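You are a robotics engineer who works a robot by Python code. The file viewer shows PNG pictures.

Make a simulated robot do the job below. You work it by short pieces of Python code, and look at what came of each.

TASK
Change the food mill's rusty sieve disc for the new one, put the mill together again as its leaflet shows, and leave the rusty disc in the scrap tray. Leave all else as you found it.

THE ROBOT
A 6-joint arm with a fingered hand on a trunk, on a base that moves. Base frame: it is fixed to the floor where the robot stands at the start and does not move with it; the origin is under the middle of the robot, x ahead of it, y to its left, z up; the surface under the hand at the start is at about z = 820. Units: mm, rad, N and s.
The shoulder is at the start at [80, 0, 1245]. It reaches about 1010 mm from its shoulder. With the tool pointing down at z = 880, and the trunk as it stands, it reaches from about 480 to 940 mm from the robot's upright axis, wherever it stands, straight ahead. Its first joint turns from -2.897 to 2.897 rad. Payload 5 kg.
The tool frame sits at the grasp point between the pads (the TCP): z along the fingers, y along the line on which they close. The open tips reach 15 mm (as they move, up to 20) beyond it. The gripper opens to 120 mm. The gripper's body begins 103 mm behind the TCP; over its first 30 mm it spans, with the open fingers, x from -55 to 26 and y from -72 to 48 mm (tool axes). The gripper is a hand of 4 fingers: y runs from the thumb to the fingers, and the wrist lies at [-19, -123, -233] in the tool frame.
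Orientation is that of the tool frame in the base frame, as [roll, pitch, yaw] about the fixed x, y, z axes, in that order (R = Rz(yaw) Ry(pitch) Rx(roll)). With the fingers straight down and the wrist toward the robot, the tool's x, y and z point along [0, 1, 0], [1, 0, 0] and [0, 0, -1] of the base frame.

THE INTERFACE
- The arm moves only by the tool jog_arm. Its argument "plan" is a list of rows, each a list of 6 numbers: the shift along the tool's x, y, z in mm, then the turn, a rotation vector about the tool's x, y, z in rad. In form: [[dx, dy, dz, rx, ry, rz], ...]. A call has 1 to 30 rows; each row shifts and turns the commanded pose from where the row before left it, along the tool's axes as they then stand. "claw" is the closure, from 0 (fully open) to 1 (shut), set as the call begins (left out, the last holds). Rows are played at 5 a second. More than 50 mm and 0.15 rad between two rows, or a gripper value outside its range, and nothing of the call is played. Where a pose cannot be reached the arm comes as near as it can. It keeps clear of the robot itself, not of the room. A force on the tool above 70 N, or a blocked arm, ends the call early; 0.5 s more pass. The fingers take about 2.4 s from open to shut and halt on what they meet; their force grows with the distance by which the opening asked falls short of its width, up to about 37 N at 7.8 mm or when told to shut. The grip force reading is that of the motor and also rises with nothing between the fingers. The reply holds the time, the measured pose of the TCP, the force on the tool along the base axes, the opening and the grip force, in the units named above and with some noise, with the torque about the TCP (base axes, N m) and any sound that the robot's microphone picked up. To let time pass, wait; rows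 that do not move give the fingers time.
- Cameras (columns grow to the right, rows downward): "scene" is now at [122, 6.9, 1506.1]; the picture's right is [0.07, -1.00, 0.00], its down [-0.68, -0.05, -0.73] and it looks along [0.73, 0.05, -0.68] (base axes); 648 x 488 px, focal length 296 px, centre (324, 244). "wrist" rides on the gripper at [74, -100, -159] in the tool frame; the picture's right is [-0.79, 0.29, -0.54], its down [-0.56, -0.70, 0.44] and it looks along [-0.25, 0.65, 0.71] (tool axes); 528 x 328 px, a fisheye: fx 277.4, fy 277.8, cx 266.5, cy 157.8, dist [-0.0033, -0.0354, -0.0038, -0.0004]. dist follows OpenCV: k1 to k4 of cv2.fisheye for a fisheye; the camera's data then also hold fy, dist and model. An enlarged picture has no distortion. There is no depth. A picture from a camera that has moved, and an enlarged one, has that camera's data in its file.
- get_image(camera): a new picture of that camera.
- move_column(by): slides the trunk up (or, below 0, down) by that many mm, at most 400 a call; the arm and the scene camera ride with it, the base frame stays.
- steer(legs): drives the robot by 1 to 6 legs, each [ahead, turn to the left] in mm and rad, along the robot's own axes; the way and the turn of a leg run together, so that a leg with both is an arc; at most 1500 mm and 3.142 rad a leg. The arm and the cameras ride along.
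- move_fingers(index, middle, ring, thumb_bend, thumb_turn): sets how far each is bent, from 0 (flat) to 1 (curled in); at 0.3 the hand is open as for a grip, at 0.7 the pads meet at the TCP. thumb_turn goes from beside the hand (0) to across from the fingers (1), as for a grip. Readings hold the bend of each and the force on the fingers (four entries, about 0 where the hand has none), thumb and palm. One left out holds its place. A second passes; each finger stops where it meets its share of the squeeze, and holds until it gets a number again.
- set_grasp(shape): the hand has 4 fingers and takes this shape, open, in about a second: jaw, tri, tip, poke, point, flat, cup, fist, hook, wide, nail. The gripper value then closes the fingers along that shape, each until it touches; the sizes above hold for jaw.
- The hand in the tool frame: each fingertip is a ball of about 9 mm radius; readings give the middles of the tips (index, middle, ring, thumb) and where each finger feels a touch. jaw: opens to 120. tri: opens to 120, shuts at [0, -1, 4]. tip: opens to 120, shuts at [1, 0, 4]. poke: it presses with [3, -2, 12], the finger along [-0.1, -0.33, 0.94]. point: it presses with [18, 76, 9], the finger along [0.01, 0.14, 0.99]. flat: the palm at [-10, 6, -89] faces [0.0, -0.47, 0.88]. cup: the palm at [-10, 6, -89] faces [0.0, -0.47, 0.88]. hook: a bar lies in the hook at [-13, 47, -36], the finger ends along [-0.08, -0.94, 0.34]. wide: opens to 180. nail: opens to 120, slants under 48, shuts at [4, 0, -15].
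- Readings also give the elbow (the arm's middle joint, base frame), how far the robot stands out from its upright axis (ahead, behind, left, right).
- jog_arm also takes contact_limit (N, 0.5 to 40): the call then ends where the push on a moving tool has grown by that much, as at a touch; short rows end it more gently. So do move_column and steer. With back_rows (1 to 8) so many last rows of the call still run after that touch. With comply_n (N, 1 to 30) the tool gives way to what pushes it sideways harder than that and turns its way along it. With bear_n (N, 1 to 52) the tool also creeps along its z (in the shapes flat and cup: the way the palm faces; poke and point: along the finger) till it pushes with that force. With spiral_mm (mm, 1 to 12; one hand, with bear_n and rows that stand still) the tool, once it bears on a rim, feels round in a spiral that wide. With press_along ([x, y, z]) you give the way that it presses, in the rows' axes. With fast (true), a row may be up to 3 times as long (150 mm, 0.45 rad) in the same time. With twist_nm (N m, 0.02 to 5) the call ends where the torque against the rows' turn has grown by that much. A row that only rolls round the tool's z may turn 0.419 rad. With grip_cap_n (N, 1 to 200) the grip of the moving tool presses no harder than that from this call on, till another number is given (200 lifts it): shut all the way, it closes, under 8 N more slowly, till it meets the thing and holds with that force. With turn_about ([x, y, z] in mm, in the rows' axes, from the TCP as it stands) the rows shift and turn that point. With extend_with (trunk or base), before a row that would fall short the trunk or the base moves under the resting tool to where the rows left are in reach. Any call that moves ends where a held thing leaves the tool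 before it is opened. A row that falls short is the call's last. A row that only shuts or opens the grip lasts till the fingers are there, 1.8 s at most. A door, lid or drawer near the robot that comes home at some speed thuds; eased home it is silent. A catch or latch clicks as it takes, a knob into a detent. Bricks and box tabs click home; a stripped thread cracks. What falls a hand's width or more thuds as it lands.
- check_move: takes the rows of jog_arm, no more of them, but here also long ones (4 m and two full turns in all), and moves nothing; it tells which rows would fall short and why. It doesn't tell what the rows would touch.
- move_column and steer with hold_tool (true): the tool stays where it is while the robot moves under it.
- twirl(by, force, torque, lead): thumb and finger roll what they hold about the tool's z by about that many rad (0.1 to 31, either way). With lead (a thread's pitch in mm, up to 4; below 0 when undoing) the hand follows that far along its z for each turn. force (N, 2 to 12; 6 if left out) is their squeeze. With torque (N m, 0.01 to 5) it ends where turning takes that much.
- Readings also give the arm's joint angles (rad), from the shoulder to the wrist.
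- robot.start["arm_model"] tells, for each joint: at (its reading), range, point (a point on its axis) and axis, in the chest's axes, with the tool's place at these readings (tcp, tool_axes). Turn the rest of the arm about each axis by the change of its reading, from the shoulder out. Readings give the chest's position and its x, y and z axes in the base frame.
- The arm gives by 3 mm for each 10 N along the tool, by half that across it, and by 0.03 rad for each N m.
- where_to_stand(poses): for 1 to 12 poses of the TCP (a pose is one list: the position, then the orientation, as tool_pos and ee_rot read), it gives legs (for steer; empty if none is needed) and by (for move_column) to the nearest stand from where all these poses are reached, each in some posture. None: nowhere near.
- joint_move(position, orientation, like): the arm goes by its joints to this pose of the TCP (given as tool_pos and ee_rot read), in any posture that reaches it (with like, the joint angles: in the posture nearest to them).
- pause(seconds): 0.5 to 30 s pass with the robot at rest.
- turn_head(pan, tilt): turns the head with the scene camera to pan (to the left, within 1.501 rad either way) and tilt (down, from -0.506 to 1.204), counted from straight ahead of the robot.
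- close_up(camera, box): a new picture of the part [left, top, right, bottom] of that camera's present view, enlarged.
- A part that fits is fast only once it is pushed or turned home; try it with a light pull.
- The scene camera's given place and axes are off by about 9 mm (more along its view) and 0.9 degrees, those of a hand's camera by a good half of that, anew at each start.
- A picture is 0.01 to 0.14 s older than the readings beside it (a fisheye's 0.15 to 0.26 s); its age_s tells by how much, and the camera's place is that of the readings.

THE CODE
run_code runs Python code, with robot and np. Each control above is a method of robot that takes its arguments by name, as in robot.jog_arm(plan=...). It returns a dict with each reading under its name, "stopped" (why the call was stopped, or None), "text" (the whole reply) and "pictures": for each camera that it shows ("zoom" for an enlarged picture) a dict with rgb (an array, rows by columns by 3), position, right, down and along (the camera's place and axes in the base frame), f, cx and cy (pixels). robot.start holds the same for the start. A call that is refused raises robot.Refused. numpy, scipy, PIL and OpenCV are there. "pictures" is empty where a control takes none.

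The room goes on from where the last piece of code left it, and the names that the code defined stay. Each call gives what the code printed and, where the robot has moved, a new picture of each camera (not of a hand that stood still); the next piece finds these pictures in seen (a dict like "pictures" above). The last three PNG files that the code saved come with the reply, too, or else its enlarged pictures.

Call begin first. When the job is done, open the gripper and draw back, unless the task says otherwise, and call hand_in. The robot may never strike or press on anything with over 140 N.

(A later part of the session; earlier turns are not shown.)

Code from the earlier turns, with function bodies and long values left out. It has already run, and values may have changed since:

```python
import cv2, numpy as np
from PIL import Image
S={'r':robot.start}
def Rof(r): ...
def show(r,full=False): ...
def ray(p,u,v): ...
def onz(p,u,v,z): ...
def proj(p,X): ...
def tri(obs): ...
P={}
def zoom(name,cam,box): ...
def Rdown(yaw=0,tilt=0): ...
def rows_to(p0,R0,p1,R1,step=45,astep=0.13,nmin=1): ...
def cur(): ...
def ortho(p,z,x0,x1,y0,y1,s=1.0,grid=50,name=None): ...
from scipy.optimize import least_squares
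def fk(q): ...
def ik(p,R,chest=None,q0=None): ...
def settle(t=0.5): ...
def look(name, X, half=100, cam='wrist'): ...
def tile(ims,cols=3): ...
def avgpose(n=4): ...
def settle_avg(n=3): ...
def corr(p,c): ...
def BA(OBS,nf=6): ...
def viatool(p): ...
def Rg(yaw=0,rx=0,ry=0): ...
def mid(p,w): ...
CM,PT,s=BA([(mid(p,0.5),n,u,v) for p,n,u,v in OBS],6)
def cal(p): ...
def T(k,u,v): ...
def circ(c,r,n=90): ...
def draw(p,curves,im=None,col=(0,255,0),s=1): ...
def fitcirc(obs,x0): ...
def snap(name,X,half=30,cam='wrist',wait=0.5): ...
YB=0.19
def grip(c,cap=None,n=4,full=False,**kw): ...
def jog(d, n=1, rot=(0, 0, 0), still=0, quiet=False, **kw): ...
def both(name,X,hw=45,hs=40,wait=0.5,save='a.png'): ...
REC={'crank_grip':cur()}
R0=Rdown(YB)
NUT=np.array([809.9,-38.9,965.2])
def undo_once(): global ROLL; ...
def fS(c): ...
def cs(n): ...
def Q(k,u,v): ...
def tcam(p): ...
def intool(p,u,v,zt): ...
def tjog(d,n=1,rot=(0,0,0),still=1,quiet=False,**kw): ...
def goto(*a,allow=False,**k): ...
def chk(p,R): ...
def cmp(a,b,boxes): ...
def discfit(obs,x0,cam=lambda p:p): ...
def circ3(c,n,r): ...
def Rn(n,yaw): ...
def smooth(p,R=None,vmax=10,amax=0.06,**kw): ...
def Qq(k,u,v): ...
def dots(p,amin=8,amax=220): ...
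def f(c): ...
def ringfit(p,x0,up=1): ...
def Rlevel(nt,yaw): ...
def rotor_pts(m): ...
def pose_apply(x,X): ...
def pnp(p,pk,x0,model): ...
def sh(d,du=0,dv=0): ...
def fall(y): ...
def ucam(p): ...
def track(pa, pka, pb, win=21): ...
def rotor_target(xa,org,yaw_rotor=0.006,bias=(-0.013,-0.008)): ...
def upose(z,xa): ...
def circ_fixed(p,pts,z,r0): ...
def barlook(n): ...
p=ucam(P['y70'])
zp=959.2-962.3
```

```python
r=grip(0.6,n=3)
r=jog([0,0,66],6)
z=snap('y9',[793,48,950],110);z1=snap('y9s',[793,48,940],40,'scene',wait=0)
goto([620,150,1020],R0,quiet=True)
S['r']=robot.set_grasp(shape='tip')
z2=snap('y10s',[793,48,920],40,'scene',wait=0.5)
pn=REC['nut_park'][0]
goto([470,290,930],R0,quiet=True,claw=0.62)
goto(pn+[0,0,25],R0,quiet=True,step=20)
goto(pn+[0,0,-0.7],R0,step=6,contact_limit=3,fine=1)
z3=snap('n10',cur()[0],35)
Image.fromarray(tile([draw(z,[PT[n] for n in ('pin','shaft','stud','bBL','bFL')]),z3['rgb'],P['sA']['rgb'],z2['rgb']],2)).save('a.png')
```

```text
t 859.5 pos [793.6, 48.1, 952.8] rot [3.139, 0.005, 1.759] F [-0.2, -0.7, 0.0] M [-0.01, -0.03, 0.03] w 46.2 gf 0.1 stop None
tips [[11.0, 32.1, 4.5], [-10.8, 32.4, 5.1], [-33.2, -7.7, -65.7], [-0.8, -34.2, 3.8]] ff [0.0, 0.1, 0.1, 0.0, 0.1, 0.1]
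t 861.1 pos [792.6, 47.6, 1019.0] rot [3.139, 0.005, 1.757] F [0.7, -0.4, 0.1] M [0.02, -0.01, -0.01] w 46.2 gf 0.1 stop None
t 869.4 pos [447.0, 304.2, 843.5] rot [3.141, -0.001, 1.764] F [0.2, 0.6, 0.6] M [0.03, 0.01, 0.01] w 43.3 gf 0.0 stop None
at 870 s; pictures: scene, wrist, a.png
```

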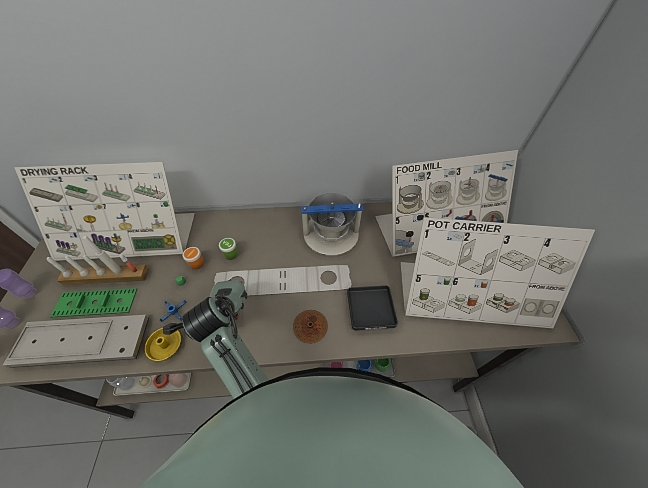

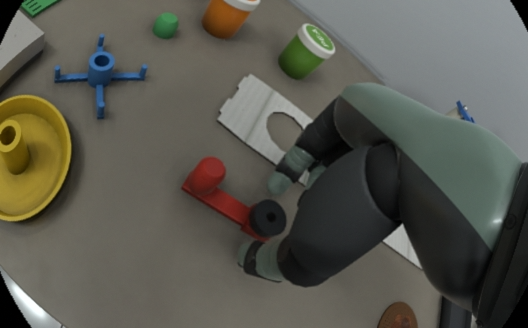

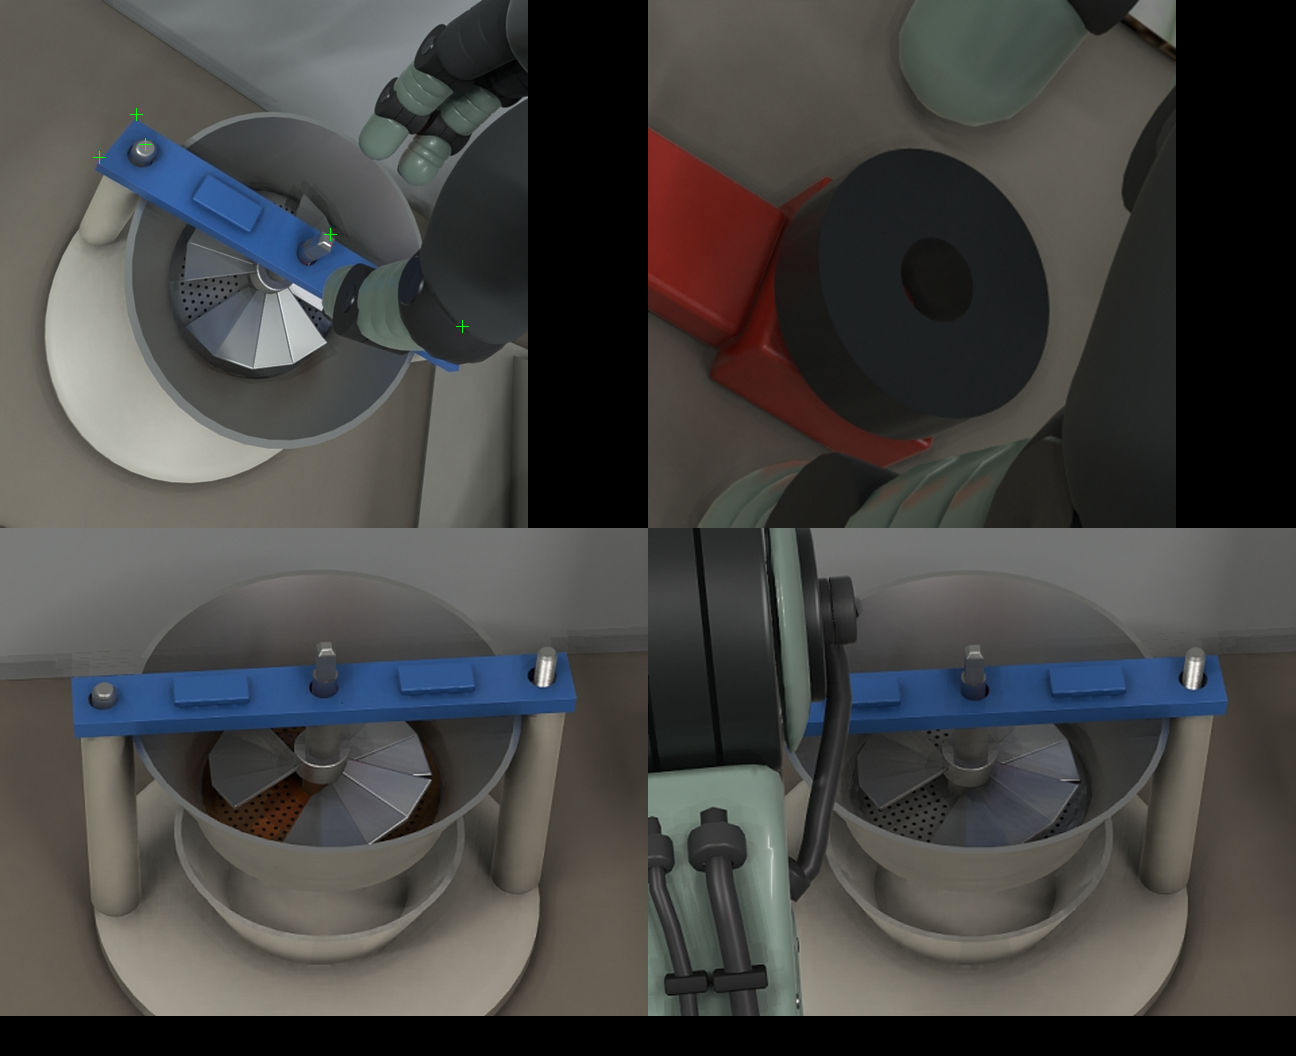

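```python
def circ_r(p,pts,r,z0):
    def f(x): return [np.linalg.norm(onz(p,u,v,x[2])[:2]-x[:2])-r for u,v in pts]
    s=least_squares(f,np.r_[onz(p,*np.mean(pts,0),z0)]);return s.x,np.abs(s.fun).max()
c,e=circ_r(tcam(z3),[(172,240),(262,149),(401,310),(317,418),(192,180),(362,205),(217,365),(377,385)],14.0,-2);print(c,e)
h=intool(z3,289,280,-1.5);print(h)
tjog([h[0]-0.7,h[1]+1.3,0],quiet=True)
r=grip(1.0,12);print(r['touch'],r['mean force'])
r=jog([0,0,25],8,still=2);print(r['mean force'],r['touch'])
z=snap('n11',cur()[0],35)
```

```text
[-2.408 -0.207 -0.907] 0.429079240447539
[-2.127 -0.803 -1.5  ]
t 872.3 pos [448.6, 301.0, 844.1] rot [3.141, -0.001, 1.764] F [0.9, -0.1, 0.9] M [-0.01, 0.02, 0.0] w 21.0 gf 11.4 stop None
tips [[1.0, 19.2, 4.8], [-10.4, -4.8, -65.1], [-34.0, -6.9, -74.0], [0.1, -21.8, 2.3]] ff [10.8, 0.1, 0.1, 0.0, 10.9, 0.0]
[[1.0, 12.6, 5.1], None, None, [-0.4, -14.9, 2.6]] [0.08, -0.13, 0.15]
t 874.5 pos [449.1, 301.7, 870.1] rot [3.141, -0.001, 1.762] F [-0.3, -0.7, 0.3] M [-0.01, 0.02, -0.05] w 21.0 gf 12.2 stop None
[0.09, -0.2, -0.31] [[1.5, 13.1, 4.3], None, None, [0.2, -14.6, 2.8]]
at 875 s; pictures: scene, wrist, 920_zoom.png
```

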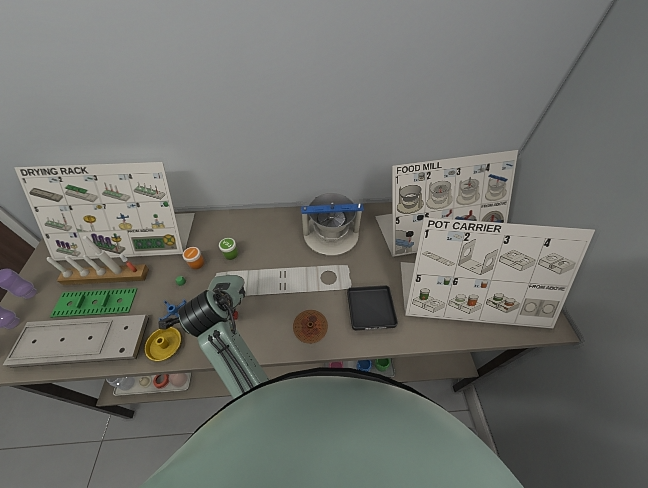

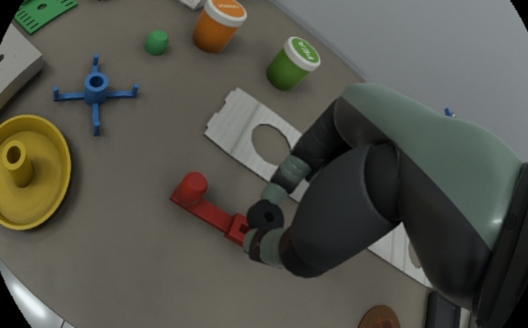

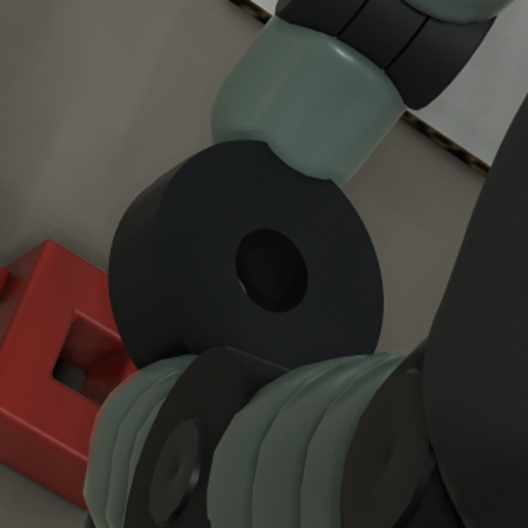

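```python
NT=intool(z,272,270,-1.2);print(NT)
smooth([470,290,940],R0,vmax=15)
smooth([700,40,1020],R0,vmax=22)
pN=np.array([809.9,-38.9,0])-R0@np.array([NT[0],NT[1],0])
smooth([pN[0],pN[1],1015],R0,vmax=15)
goto([pN[0],pN[1],996],R0,step=5,fine=1)
z=snap('n12',cur()[0]-[0,0,16],35);z1=snap('n12s',NUT+[0,0,8],25,'scene',wait=0)
Image.fromarray(tile([draw(z,[PT['stud'],circ([809.9,-38.9,953],4)]),z1['rgb']],2)).save('a.png')
```

```text
[-0.365 -1.433 -1.2  ]
t 877.1 pos [471.7, 290.5, 941.2] rot [3.142, 0.004, 1.753] F [0.2, 0.4, -0.8] M [-0.03, 0.0, -0.02] w 21.0 gf 12.0 stop None
t 882.5 pos [698.6, 38.6, 1018.8] rot [3.141, 0.002, 1.761] F [0.2, -0.7, -0.9] M [-0.03, -0.01, 0.03] w 22.3 gf 11.9 stop None
t 885.8 pos [811.9, -37.0, 1014.7] rot [3.141, 0.002, 1.761] F [-0.6, -0.2, 0.3] M [0.03, 0.03, 0.0] w 22.4 gf 12.0 stop None
t 887.5 pos [810.1, -38.0, 997.0] rot [-3.142, 0.001, 1.76] F [0.6, -0.1, -0.1] M [-0.02, 0.02, -0.03] w 22.4 gf 12.1 stop None
at 888 s; pictures: scene, wrist, a.png
```

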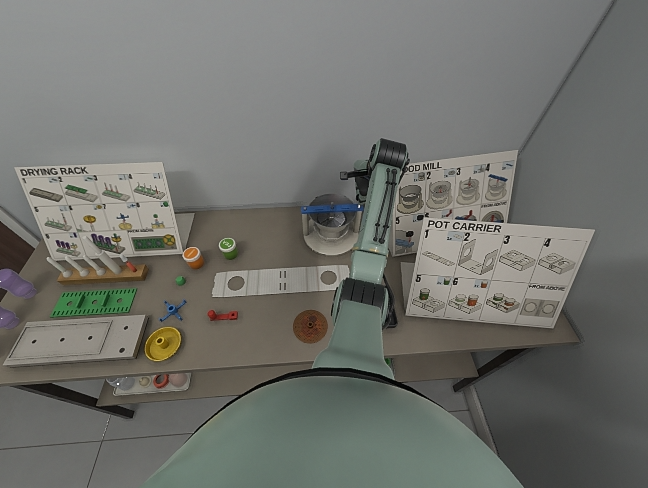

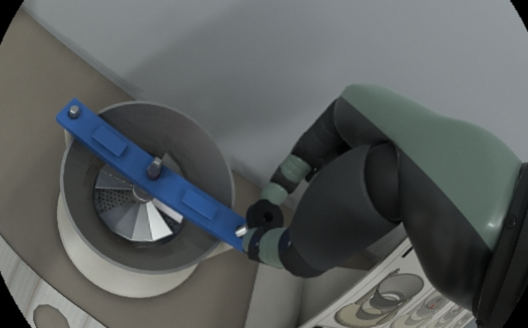

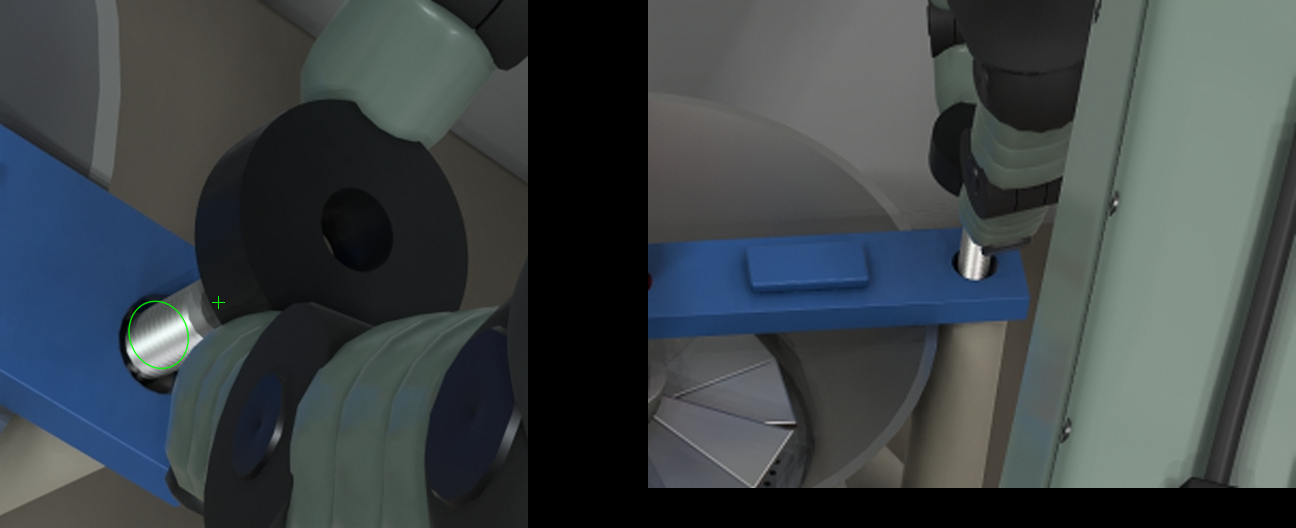

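```python
NT=intool(z,357,229,-1.2);st=intool(z,160,340,997-953.1);st2=intool(z,222,305,997-967.3);print(NT,st,st2)
d=(st+st2)/2-NT
tjog([d[0],d[1],0],quiet=True)
r=jog([0,0,-15],5,contact_limit=2)
if not r['stopped']: r=jog([0,0,-16],16,contact_limit=2)
z=snap('n13',cur()[0]-[0,0,8],35);print(S['r']['mean force'],cur()[0])
```

```text
[ 0.148 -1.57  -1.2  ] [-0.867 -0.85  43.9  ] [-1.101 -0.278 29.7  ]
t 890.0 pos [812.9, -39.5, 982.5] rot [-3.142, 0.001, 1.76] F [0.1, -0.2, -0.8] M [-0.01, 0.01, 0.0] w 22.4 gf 11.9 stop None
t 891.4 pos [811.6, -39.4, 979.7] rot [-3.142, 0.001, 1.76] F [-0.2, 0.1, 1.1] M [0.01, -0.01, 0.02] w 22.4 gf 11.8 stop stopped in row 4: the force on the tool changed by as much as was asked; the commanded pose now lies on the row's line, as far along as the tool got
[0.07, -0.1, 1.03] [811.6 -39.5 979.7]
at 892 s; pictures: scene, wrist, 938_zoom.png
```

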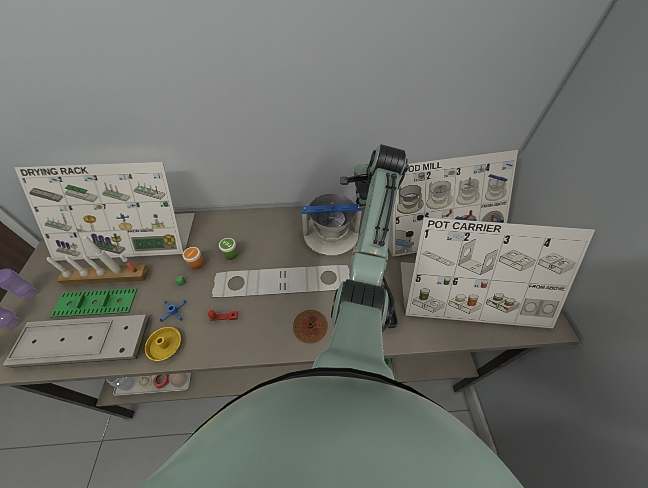

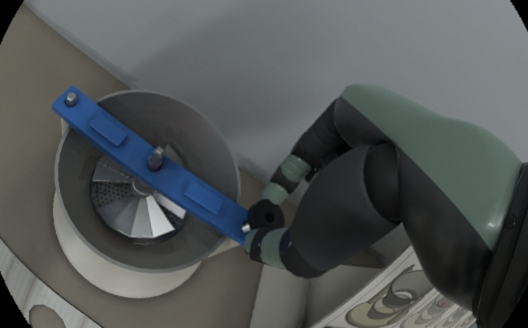

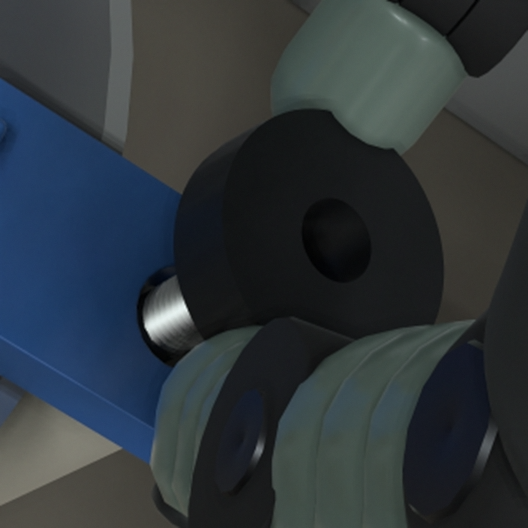

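```python
zt=979.2
NT=intool(z,336,240,-1.2);print('nut',NT,'stud',intool(z,176,313,zt-953.1))
Image.fromarray(cv2.resize(draw(tcam(z),[circ([NT[0],NT[1],zz],r) for zz,r in [(-1.2,14),(10.8,14),(-1.2,4.2),(zt-953.1,4),(zt-957,4),(zt-953.1,6)]]),None,fx=2,fy=2)).save('a.png')
```

```text
nut [-0.87  -1.249 -1.2  ] stud [ 2.093 -3.155 26.1  ]
at 892 s; pictures: a.png
```

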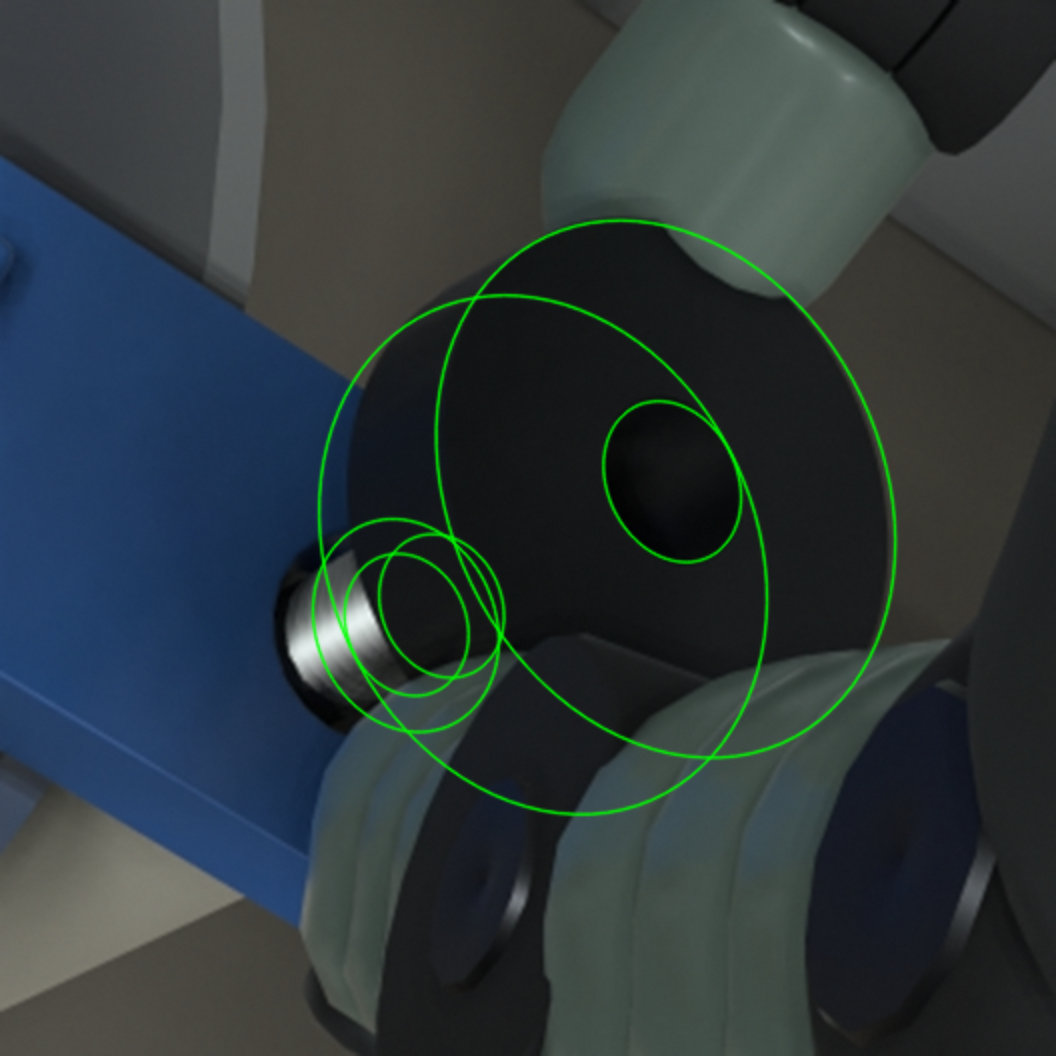

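```python
tjog([0,0,-2.5],1,quiet=True)
tjog([1.6,-0.5,0],2,still=2)
r=jog([0,0,-14],14,contact_limit=2)
def nutlook(n):
    z=snap(n,cur()[0]-[0,0,8],35);print(S['r']['mean force'],cur()[0],S['r'].get('touch'))
    zt=cur()[0][2]
    Image.fromarray(cv2.resize(draw(tcam(z),[circ([0,-1.4,zz],r) for zz,r in [(-1.2,14),(-1.2,4.2),(zt-953.1,6)]]),None,fx=2,fy=2)).save('a.png')
nutlook('n14')
```

```text
t 893.2 pos [811.7, -38.2, 982.4] rot [-3.142, 0.001, 1.76] F [-0.4, -0.7, 0.3] M [0.01, -0.01, 0.02] w 22.6 gf 12.2 stop None
t 895.0 pos [810.7, -38.0, 977.0] rot [-3.142, 0.001, 1.76] F [-0.7, -0.8, 0.5] M [-0.03, -0.02, -0.02] w 22.7 gf 11.5 stop stopped in row 6: the force on the tool changed by as much as was asked; the commanded pose now lies on the row's line, as far along as the tool got
[-0.78, -0.27, -0.38] [810.7 -38.  977.1] [[1.3, 12.5, 5.3], None, None, [0.1, -15.1, 2.8]]
at 896 s; pictures: scene, wrist, a.png
```

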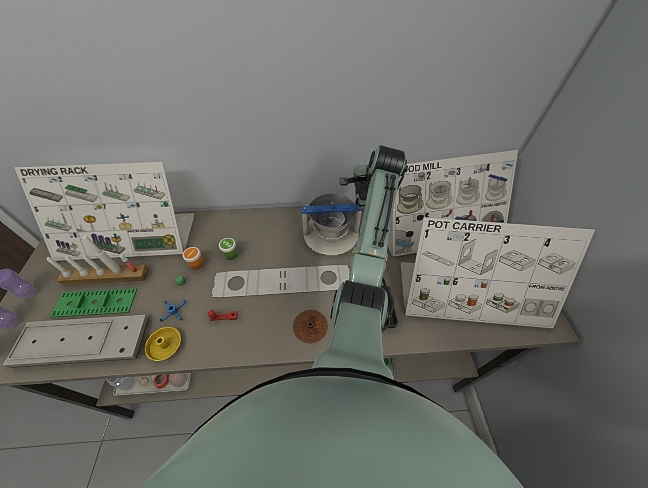

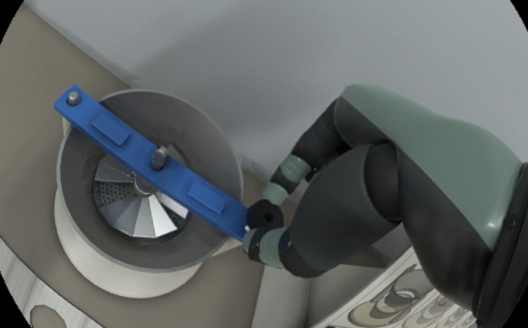

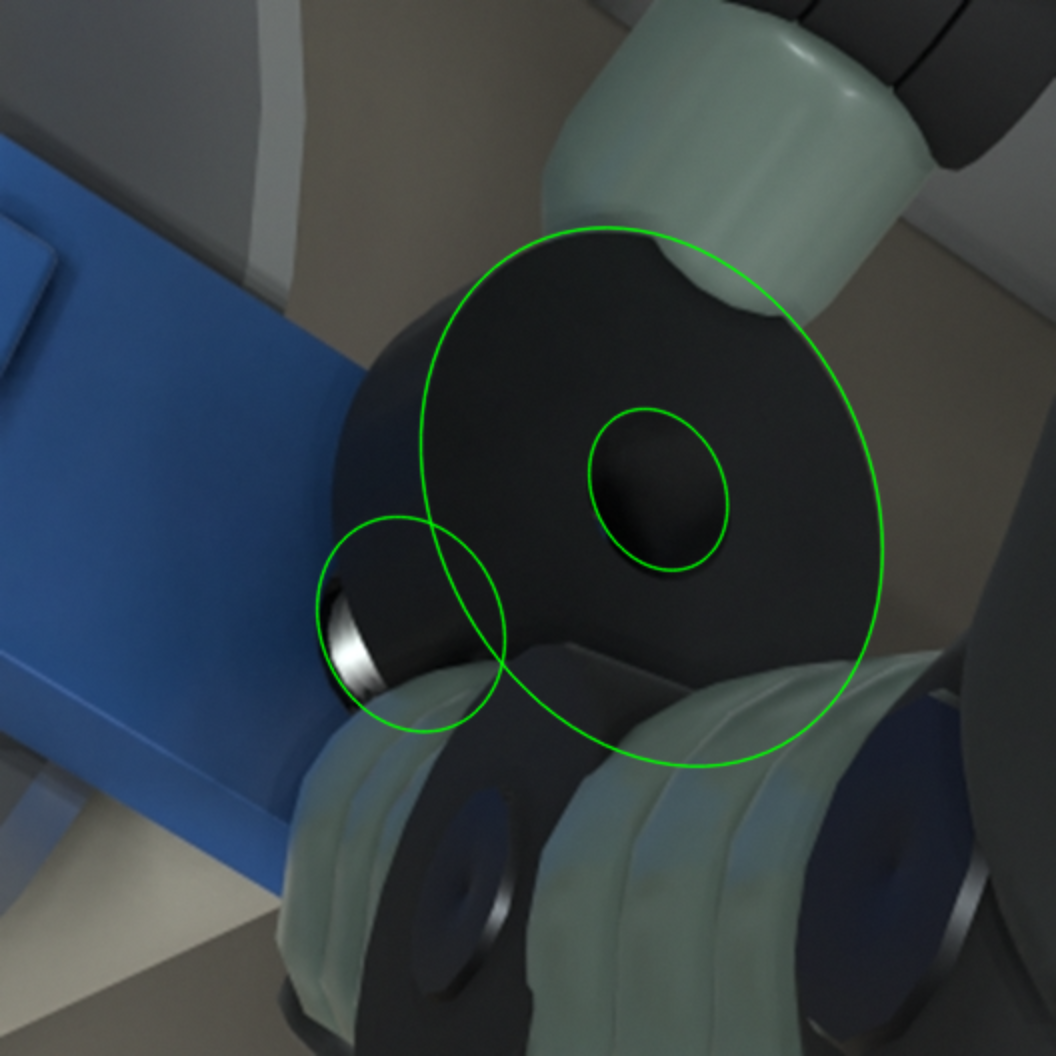

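```python
tjog([0,-0.4,0],1,quiet=True)
r=robot.jog_arm(plan=[[0]*6]*15,bear_n=3);show(r);print(r['mean force'])
nutlook('n15')
```

```text
t 899.2 pos [810.6, -40.0, 969.3] rot [3.14, 0.001, 1.76] F [-1.4, 1.0, 3.0] M [-0.02, -0.01, -0.01] w 23.1 gf 12.2 stop None
[-0.73, 0.08, 1.51]
[-0.84, 0.5, 2.57] [810.6 -40.  969.3] [[0.6, 11.9, 4.9], None, None, [0.8, -15.3, 3.1]]
at 900 s; pictures: scene, wrist, a.png
```

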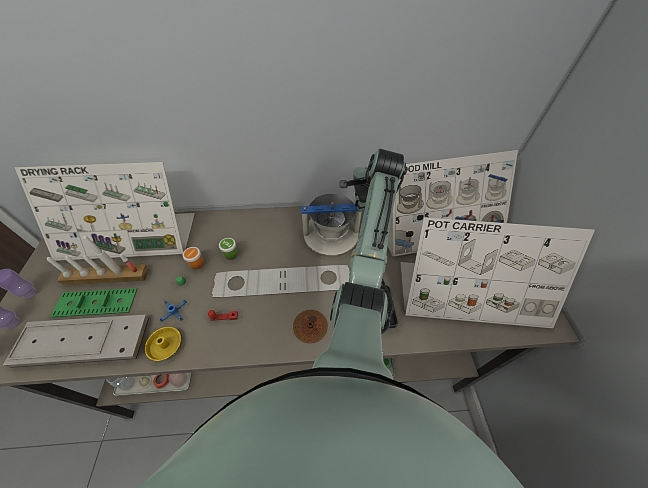

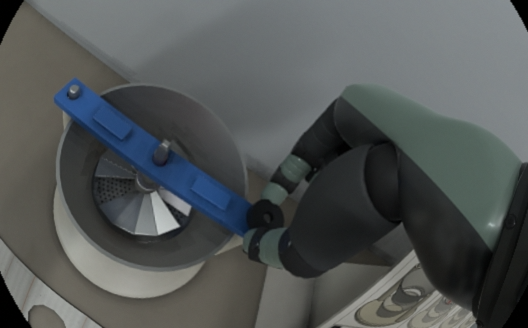

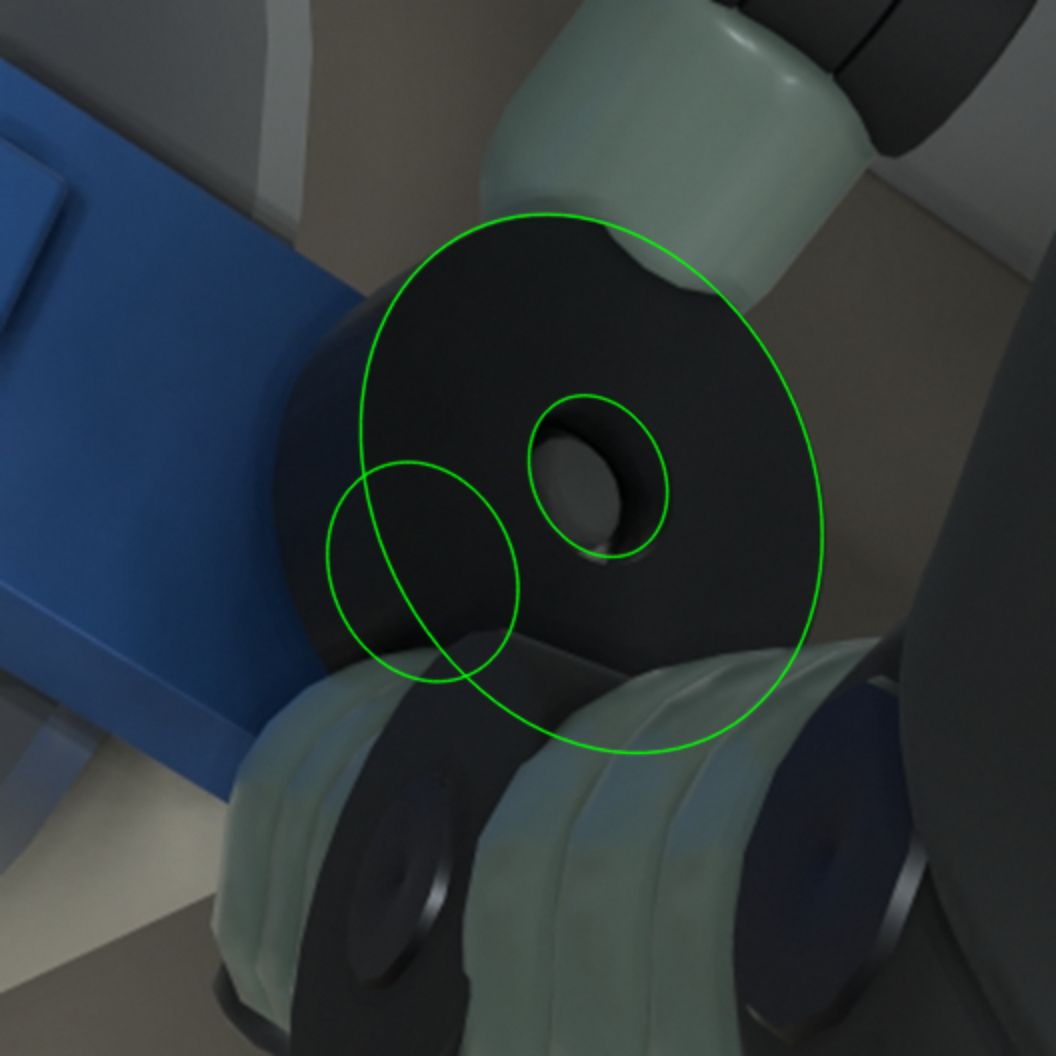

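```python
r=robot.twirl(by=12.5,force=8,lead=1.5,torque=0.12);show(r);print(r['fingers rolled'],r['strokes']);print(r['text'][-250:])
ROLL2=r['fingers rolled']
z=snap('n16',cur()[0],35)
```

```text
t 935.7 pos [811.0, -39.9, 966.0] rot [-3.142, 0.001, 1.76] F [-0.6, -0.7, -0.1] M [0.0, 0.03, -0.01] w 26.2 gf 0.1 stop None
12.479 18
y, heading: [0.0, -1.3, 0.001]
stands out: [865.0, 296.0, 338.0, 338.0]
chest position: [0.3, 0.4, 1395.0]
chest axes: [[1.0, 0.0001, -0.0001], [-0.0001, 1.0, 0.0], [0.0001, 0.0, 1.0]]
head pan, tilt: [0.099, 0.902]
fingers rolled: 12.479
strokes: 18
at 936 s; pictures: scene, wrist, 956_zoom.png
```

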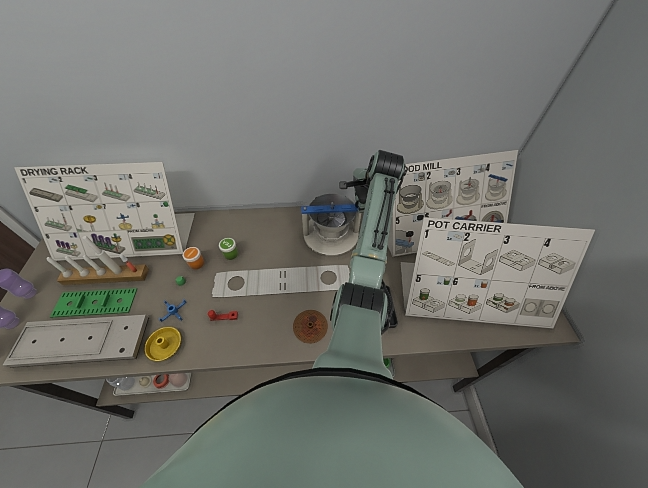

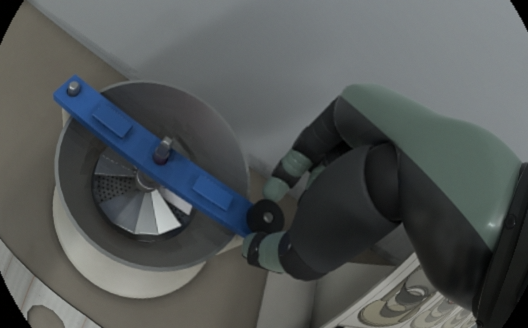

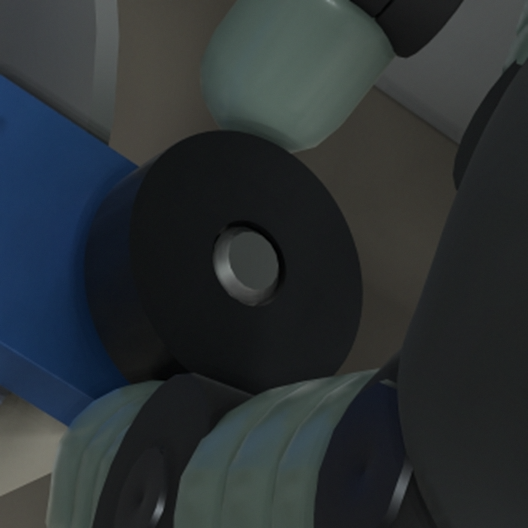

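```python
r=robot.twirl(by=12.5,force=8,lead=1.5,torque=0.12);show(r);print(r['fingers rolled'],r['strokes']);print(r['text'][-250:])
ROLL2+=r['fingers rolled']
z=snap('n17',cur()[0],35);z2=snap('n17m',[793,48,950],110,wait=0)
Image.fromarray(tile([P['n1']['rgb'],z['rgb'],draw(z2,[PT[n] for n in ('pin','shaft','bBL','bFL')])],3)).save('a.png')
```

```text
t 974.5 pos [811.3, -39.3, 963.5] rot [3.137, -0.007, 1.083] F [-0.7, 0.2, 0.2] M [0.01, -0.02, 0.02] w 29.4 gf 0.1 stop the twist at the wrist rose to the torque asked for
6.789 11
5.0, 296.0, 338.0, 338.0]
chest position: [0.2, 0.4, 1395.0]
chest axes: [[1.0, 0.0, 0.0], [0.0, 1.0, 0.0], [0.0, 0.0, 1.0]]
head pan, tilt: [0.099, 0.902]
fingers rolled: 6.789
strokes: 11
stopped: the twist at the wrist rose to the torque asked for
at 975 s; pictures: scene, wrist, a.png
```

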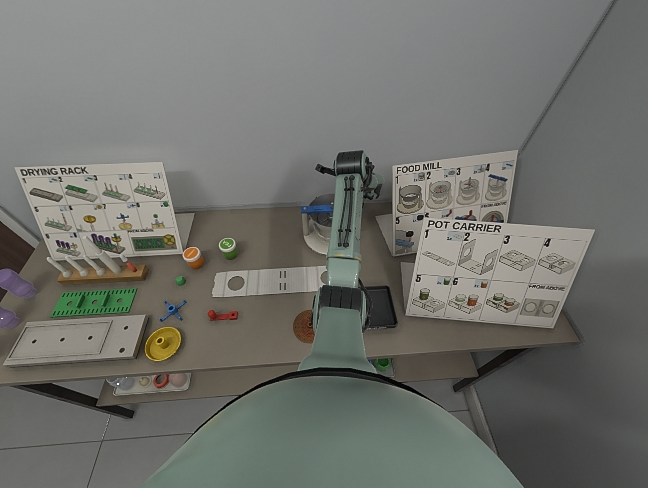

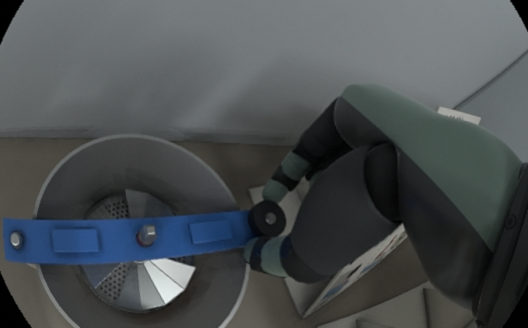

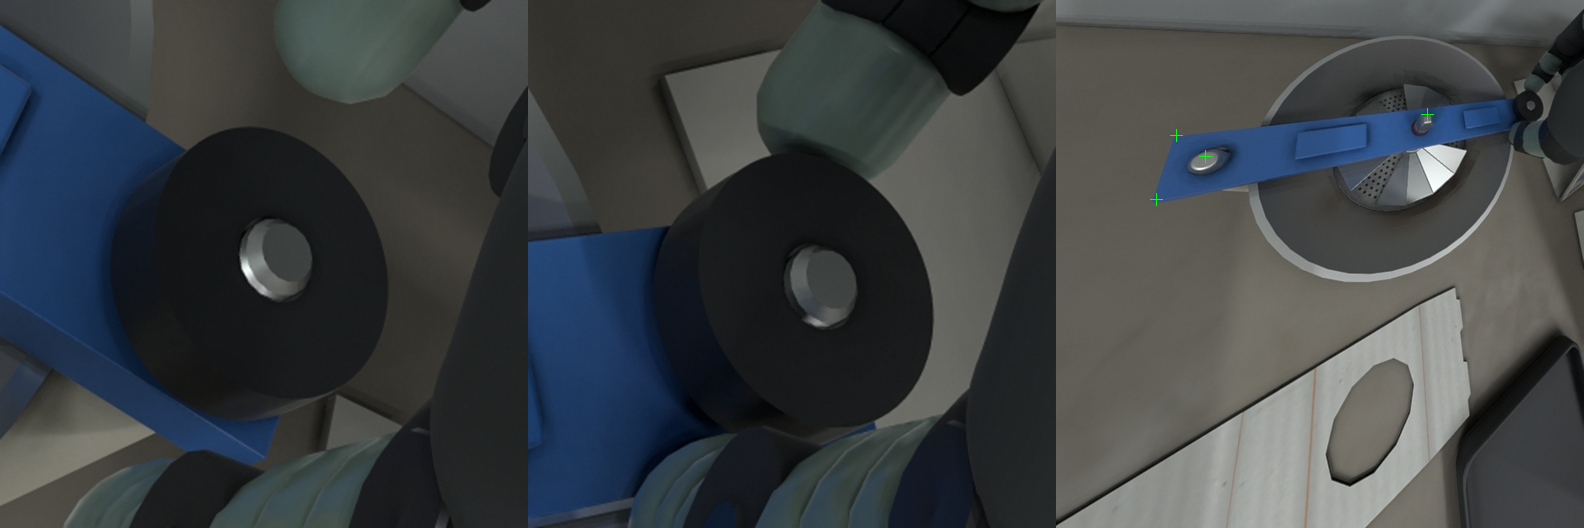

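```python
grip(0.6,n=2)
goto([809.8,-39.6,965.3],R0,fine=1,step=5,astep=0.1)
z=snap('n18',NUT,35)
def big(p,c,h=150,s=3):
    u,v=[int(x) for x in c];return cv2.resize(np.clip(p['rgb'][v-h:v+h,u-h:u+h].astype(float)*1.8,0,255).astype(np.uint8),None,fx=s,fy=s,interpolation=cv2.INTER_CUBIC)
Image.fromarray(tile([big(P['n1'],(255,270),165),big(z,(255,270),165)],2)).save('a.png')
```

```text
t 976.0 pos [811.5, -39.3, 963.4] rot [3.135, -0.007, 1.083] F [-0.4, -0.2, 0.0] M [0.05, 0.01, 0.0] w 47.4 gf 0.1 stop None
tips [[-0.1, 34.6, 5.5], [-11.6, -5.4, -56.0], [-33.4, -8.4, -65.4], [0.5, -34.1, 4.4]] ff [0.1, 0.0, 0.1, 0.0, 0.1, 0.0]
t 978.3 pos [810.5, -40.8, 965.6] rot [-3.137, -0.008, 1.762] F [0.1, -0.1, -0.4] M [-0.02, 0.01, 0.03] w 47.4 gf 0.0 stop None
at 979 s; pictures: scene, wrist, a.png
```

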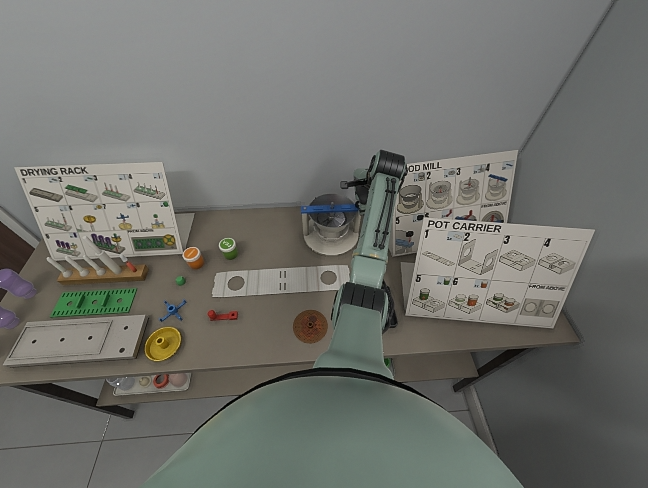

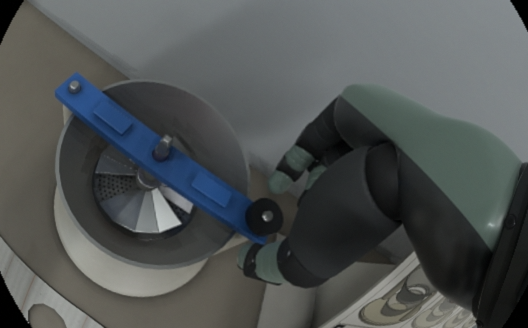

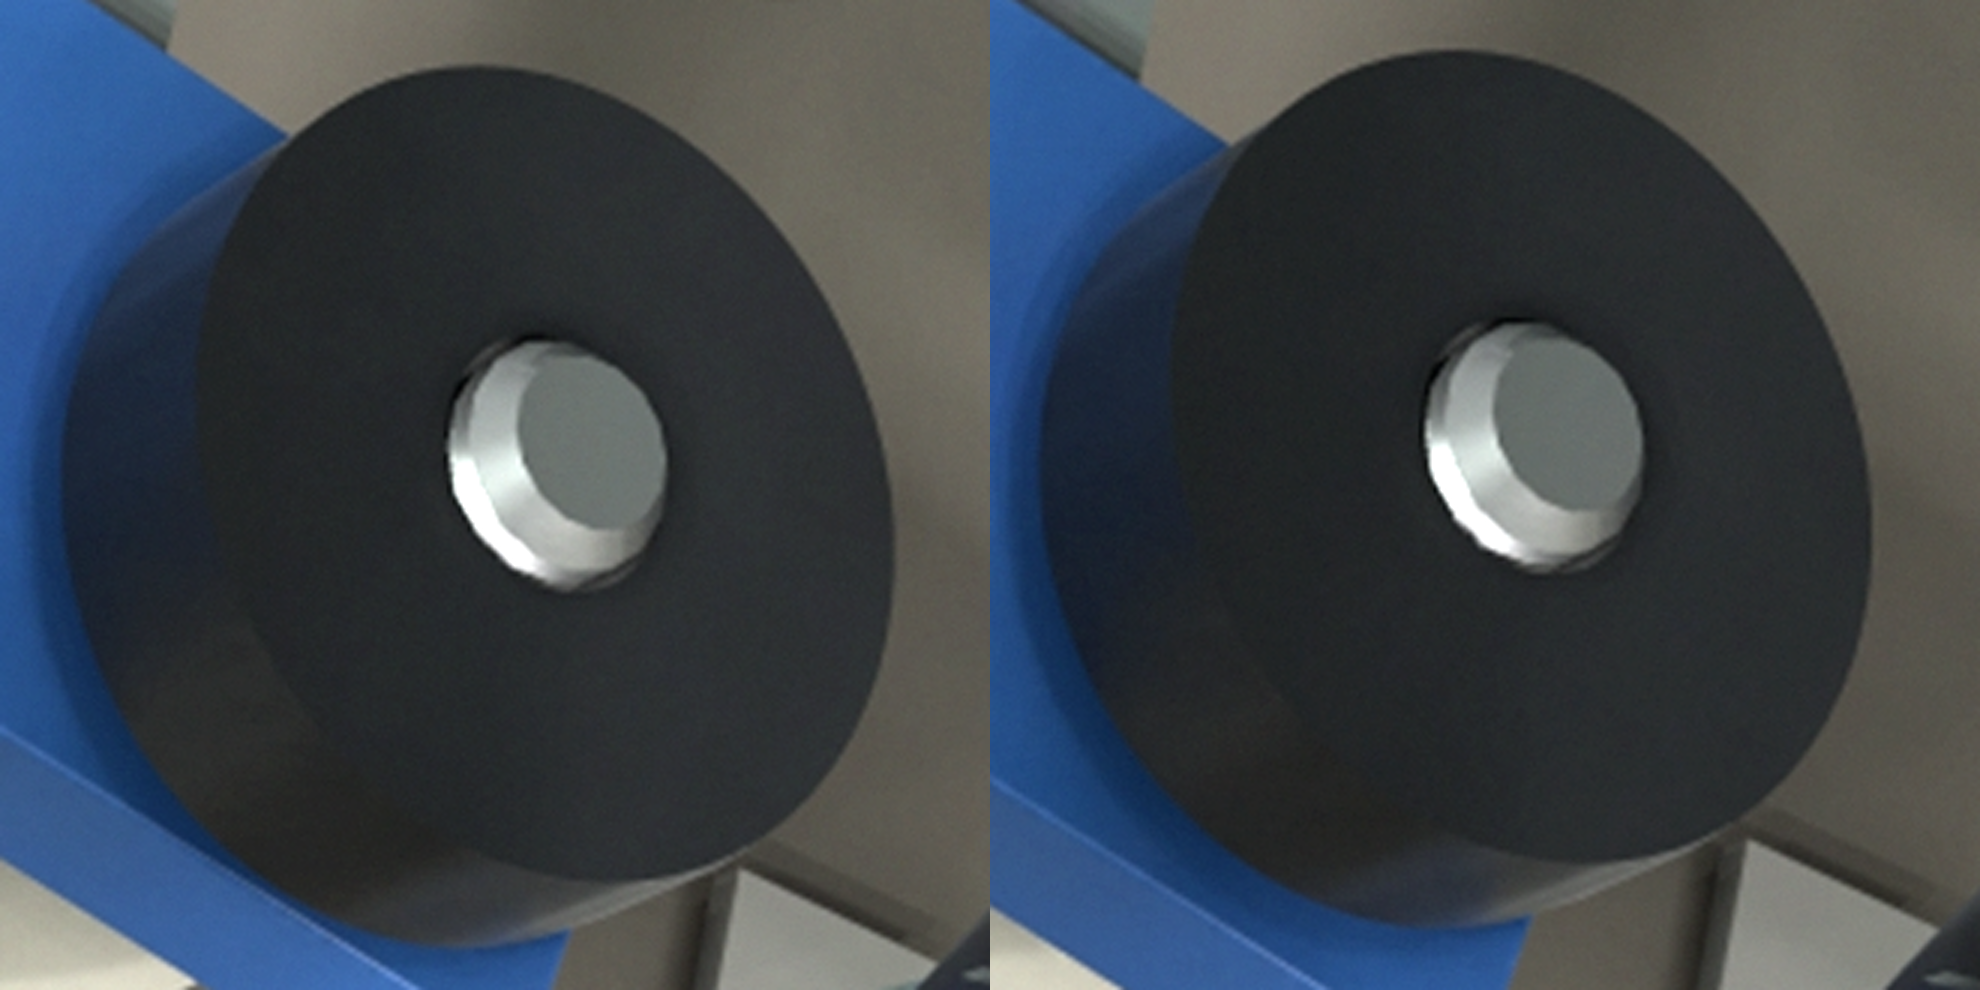

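```python
h=intool(z,271,256,0.3);print(h)
tjog([h[0]-0.7,h[1]+1.3,1.0],quiet=True)
r=grip(1.0,16);print(r['touch'],r['mean force'])
for i in range(3):
    r=robot.jog_arm(plan=[[0,0,0,0,0,0.02]]*6,twist_nm=0.18);show(r)
    if r['stopped']: break
    r=settle(0.5);show(r)
    if abs(r['moment'][2])>0.15: break
r=grip(0.6,n=3)
r=jog([0,0,55],5)
z=snap('n19',[793,48,950],110)
Image.fromarray(draw(z,[PT[n] for n in ('pin','shaft','stud','bBL','bFL')])).save('a.png')
```

```text
[ 0.047 -0.383  0.3  ]
t 981.6 pos [810.1, -40.6, 963.2] rot [-3.136, -0.007, 1.76] F [-1.4, 0.0, -0.3] M [-0.03, -0.03, -0.02] w 23.3 gf 16.0 stop None
tips [[2.1, 19.6, 5.2], [-10.5, -4.4, -64.3], [-33.2, -6.7, -74.3], [-0.2, -22.5, 3.3]] ff [13.4, 0.0, 0.0, 0.0, 14.3, 0.0]
[[2.5, 13.1, 5.0], None, None, [0.5, -14.1, 2.3]] [-0.14, -0.14, 0.13]
t 983.1 pos [810.1, -40.0, 963.1] rot [-3.137, -0.009, 1.644] F [-1.8, 0.5, -0.1] M [-0.01, 0.0, 0.02] w 22.9 gf 16.4 stop None
t 983.6 pos [810.0, -40.1, 963.3] rot [-3.137, -0.009, 1.644] F [-0.2, 0.6, -0.3] M [0.01, 0.0, 0.06] w 22.9 gf 16.0 stop None
t 985.5 pos [810.2, -40.3, 963.3] rot [-3.136, -0.005, 1.524] F [-2.2, -0.8, 0.7] M [-0.01, -0.02, 0.2] w 22.3 gf 15.8 stop None
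t 986.0 pos [810.0, -40.2, 963.4] rot [-3.136, -0.005, 1.524] F [-1.6, 0.5, -0.5] M [0.0, 0.02, 0.29] w 21.4 gf 16.4 stop None
t 988.0 pos [810.3, -40.3, 963.4] rot [-3.134, -0.005, 1.518] F [0.6, -0.6, -0.7] M [-0.02, 0.02, 0.0] w 47.6 gf 0.0 stop None
tips [[-0.2, 34.0, 5.4], [-10.4, -5.1, -55.8], [-34.0, -9.1, -66.0], [0.1, -33.7, 3.5]] ff [0.0, 0.0, 0.0, 0.0, 0.1, 0.1]
t 989.4 pos [811.2, -39.9, 1021.0] rot [-3.136, -0.005, 1.517] F [-0.3, 0.2, -0.3] M [-0.02, -0.03, 0.0] w 47.6 gf 0.0 stop None
at 990 s; pictures: scene, wrist, a.png
```

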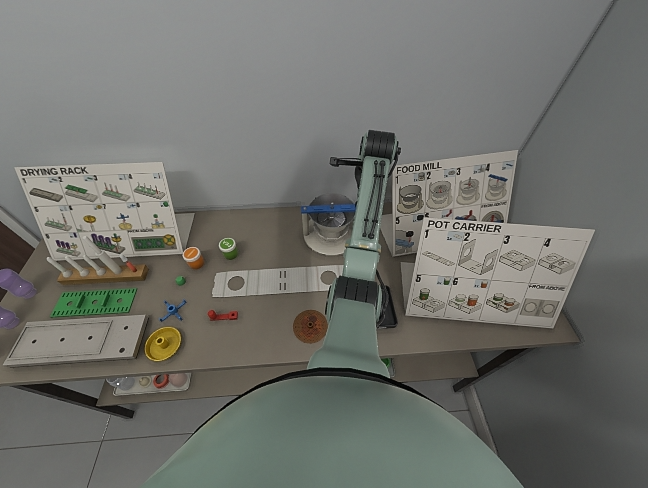

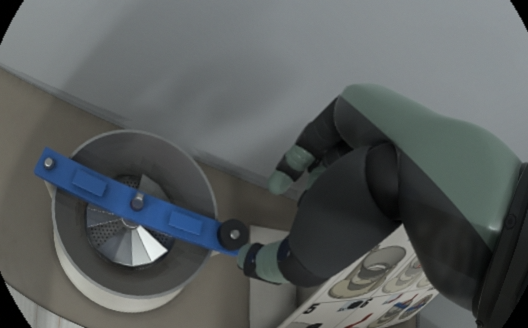

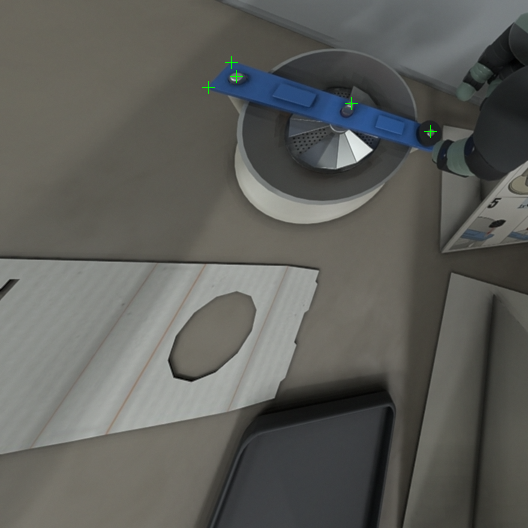

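```python
ims=[]
for k,(p,yaw) in enumerate([([800,0,1020],0.19),([794,48,1025],YB-np.pi/2)]):
    goto(p,Rdown(yaw),quiet=True,fine=1);z=snap('z%d'%k,[793.3,48.3,970],20,wait=0.8);ims.append(z['rgb'])
goto([740,110,1030],R0,quiet=True)
goto([470,290,930],R0,quiet=True,claw=0.68)
pc=REC['crank_park'][0]
goto(pc+[0,0,25],R0,quiet=True,step=20)
goto(pc+[0,0,3],R0,step=6,contact_limit=3,fine=1)
z=snap('k8',cur()[0],70);ims+= [P['k6']['rgb'],z['rgb']]
Image.fromarray(tile(ims,2)).save('a.png')
```

```text
t 1005.1 pos [448.8, 300.0, 838.2] rot [-3.136, 0.001, 1.764] F [0.0, 0.3, -0.9] M [0.03, 0.03, -0.01] w 35.9 gf 0.0 stop None
at 1006 s; pictures: scene, wrist, a.png
```

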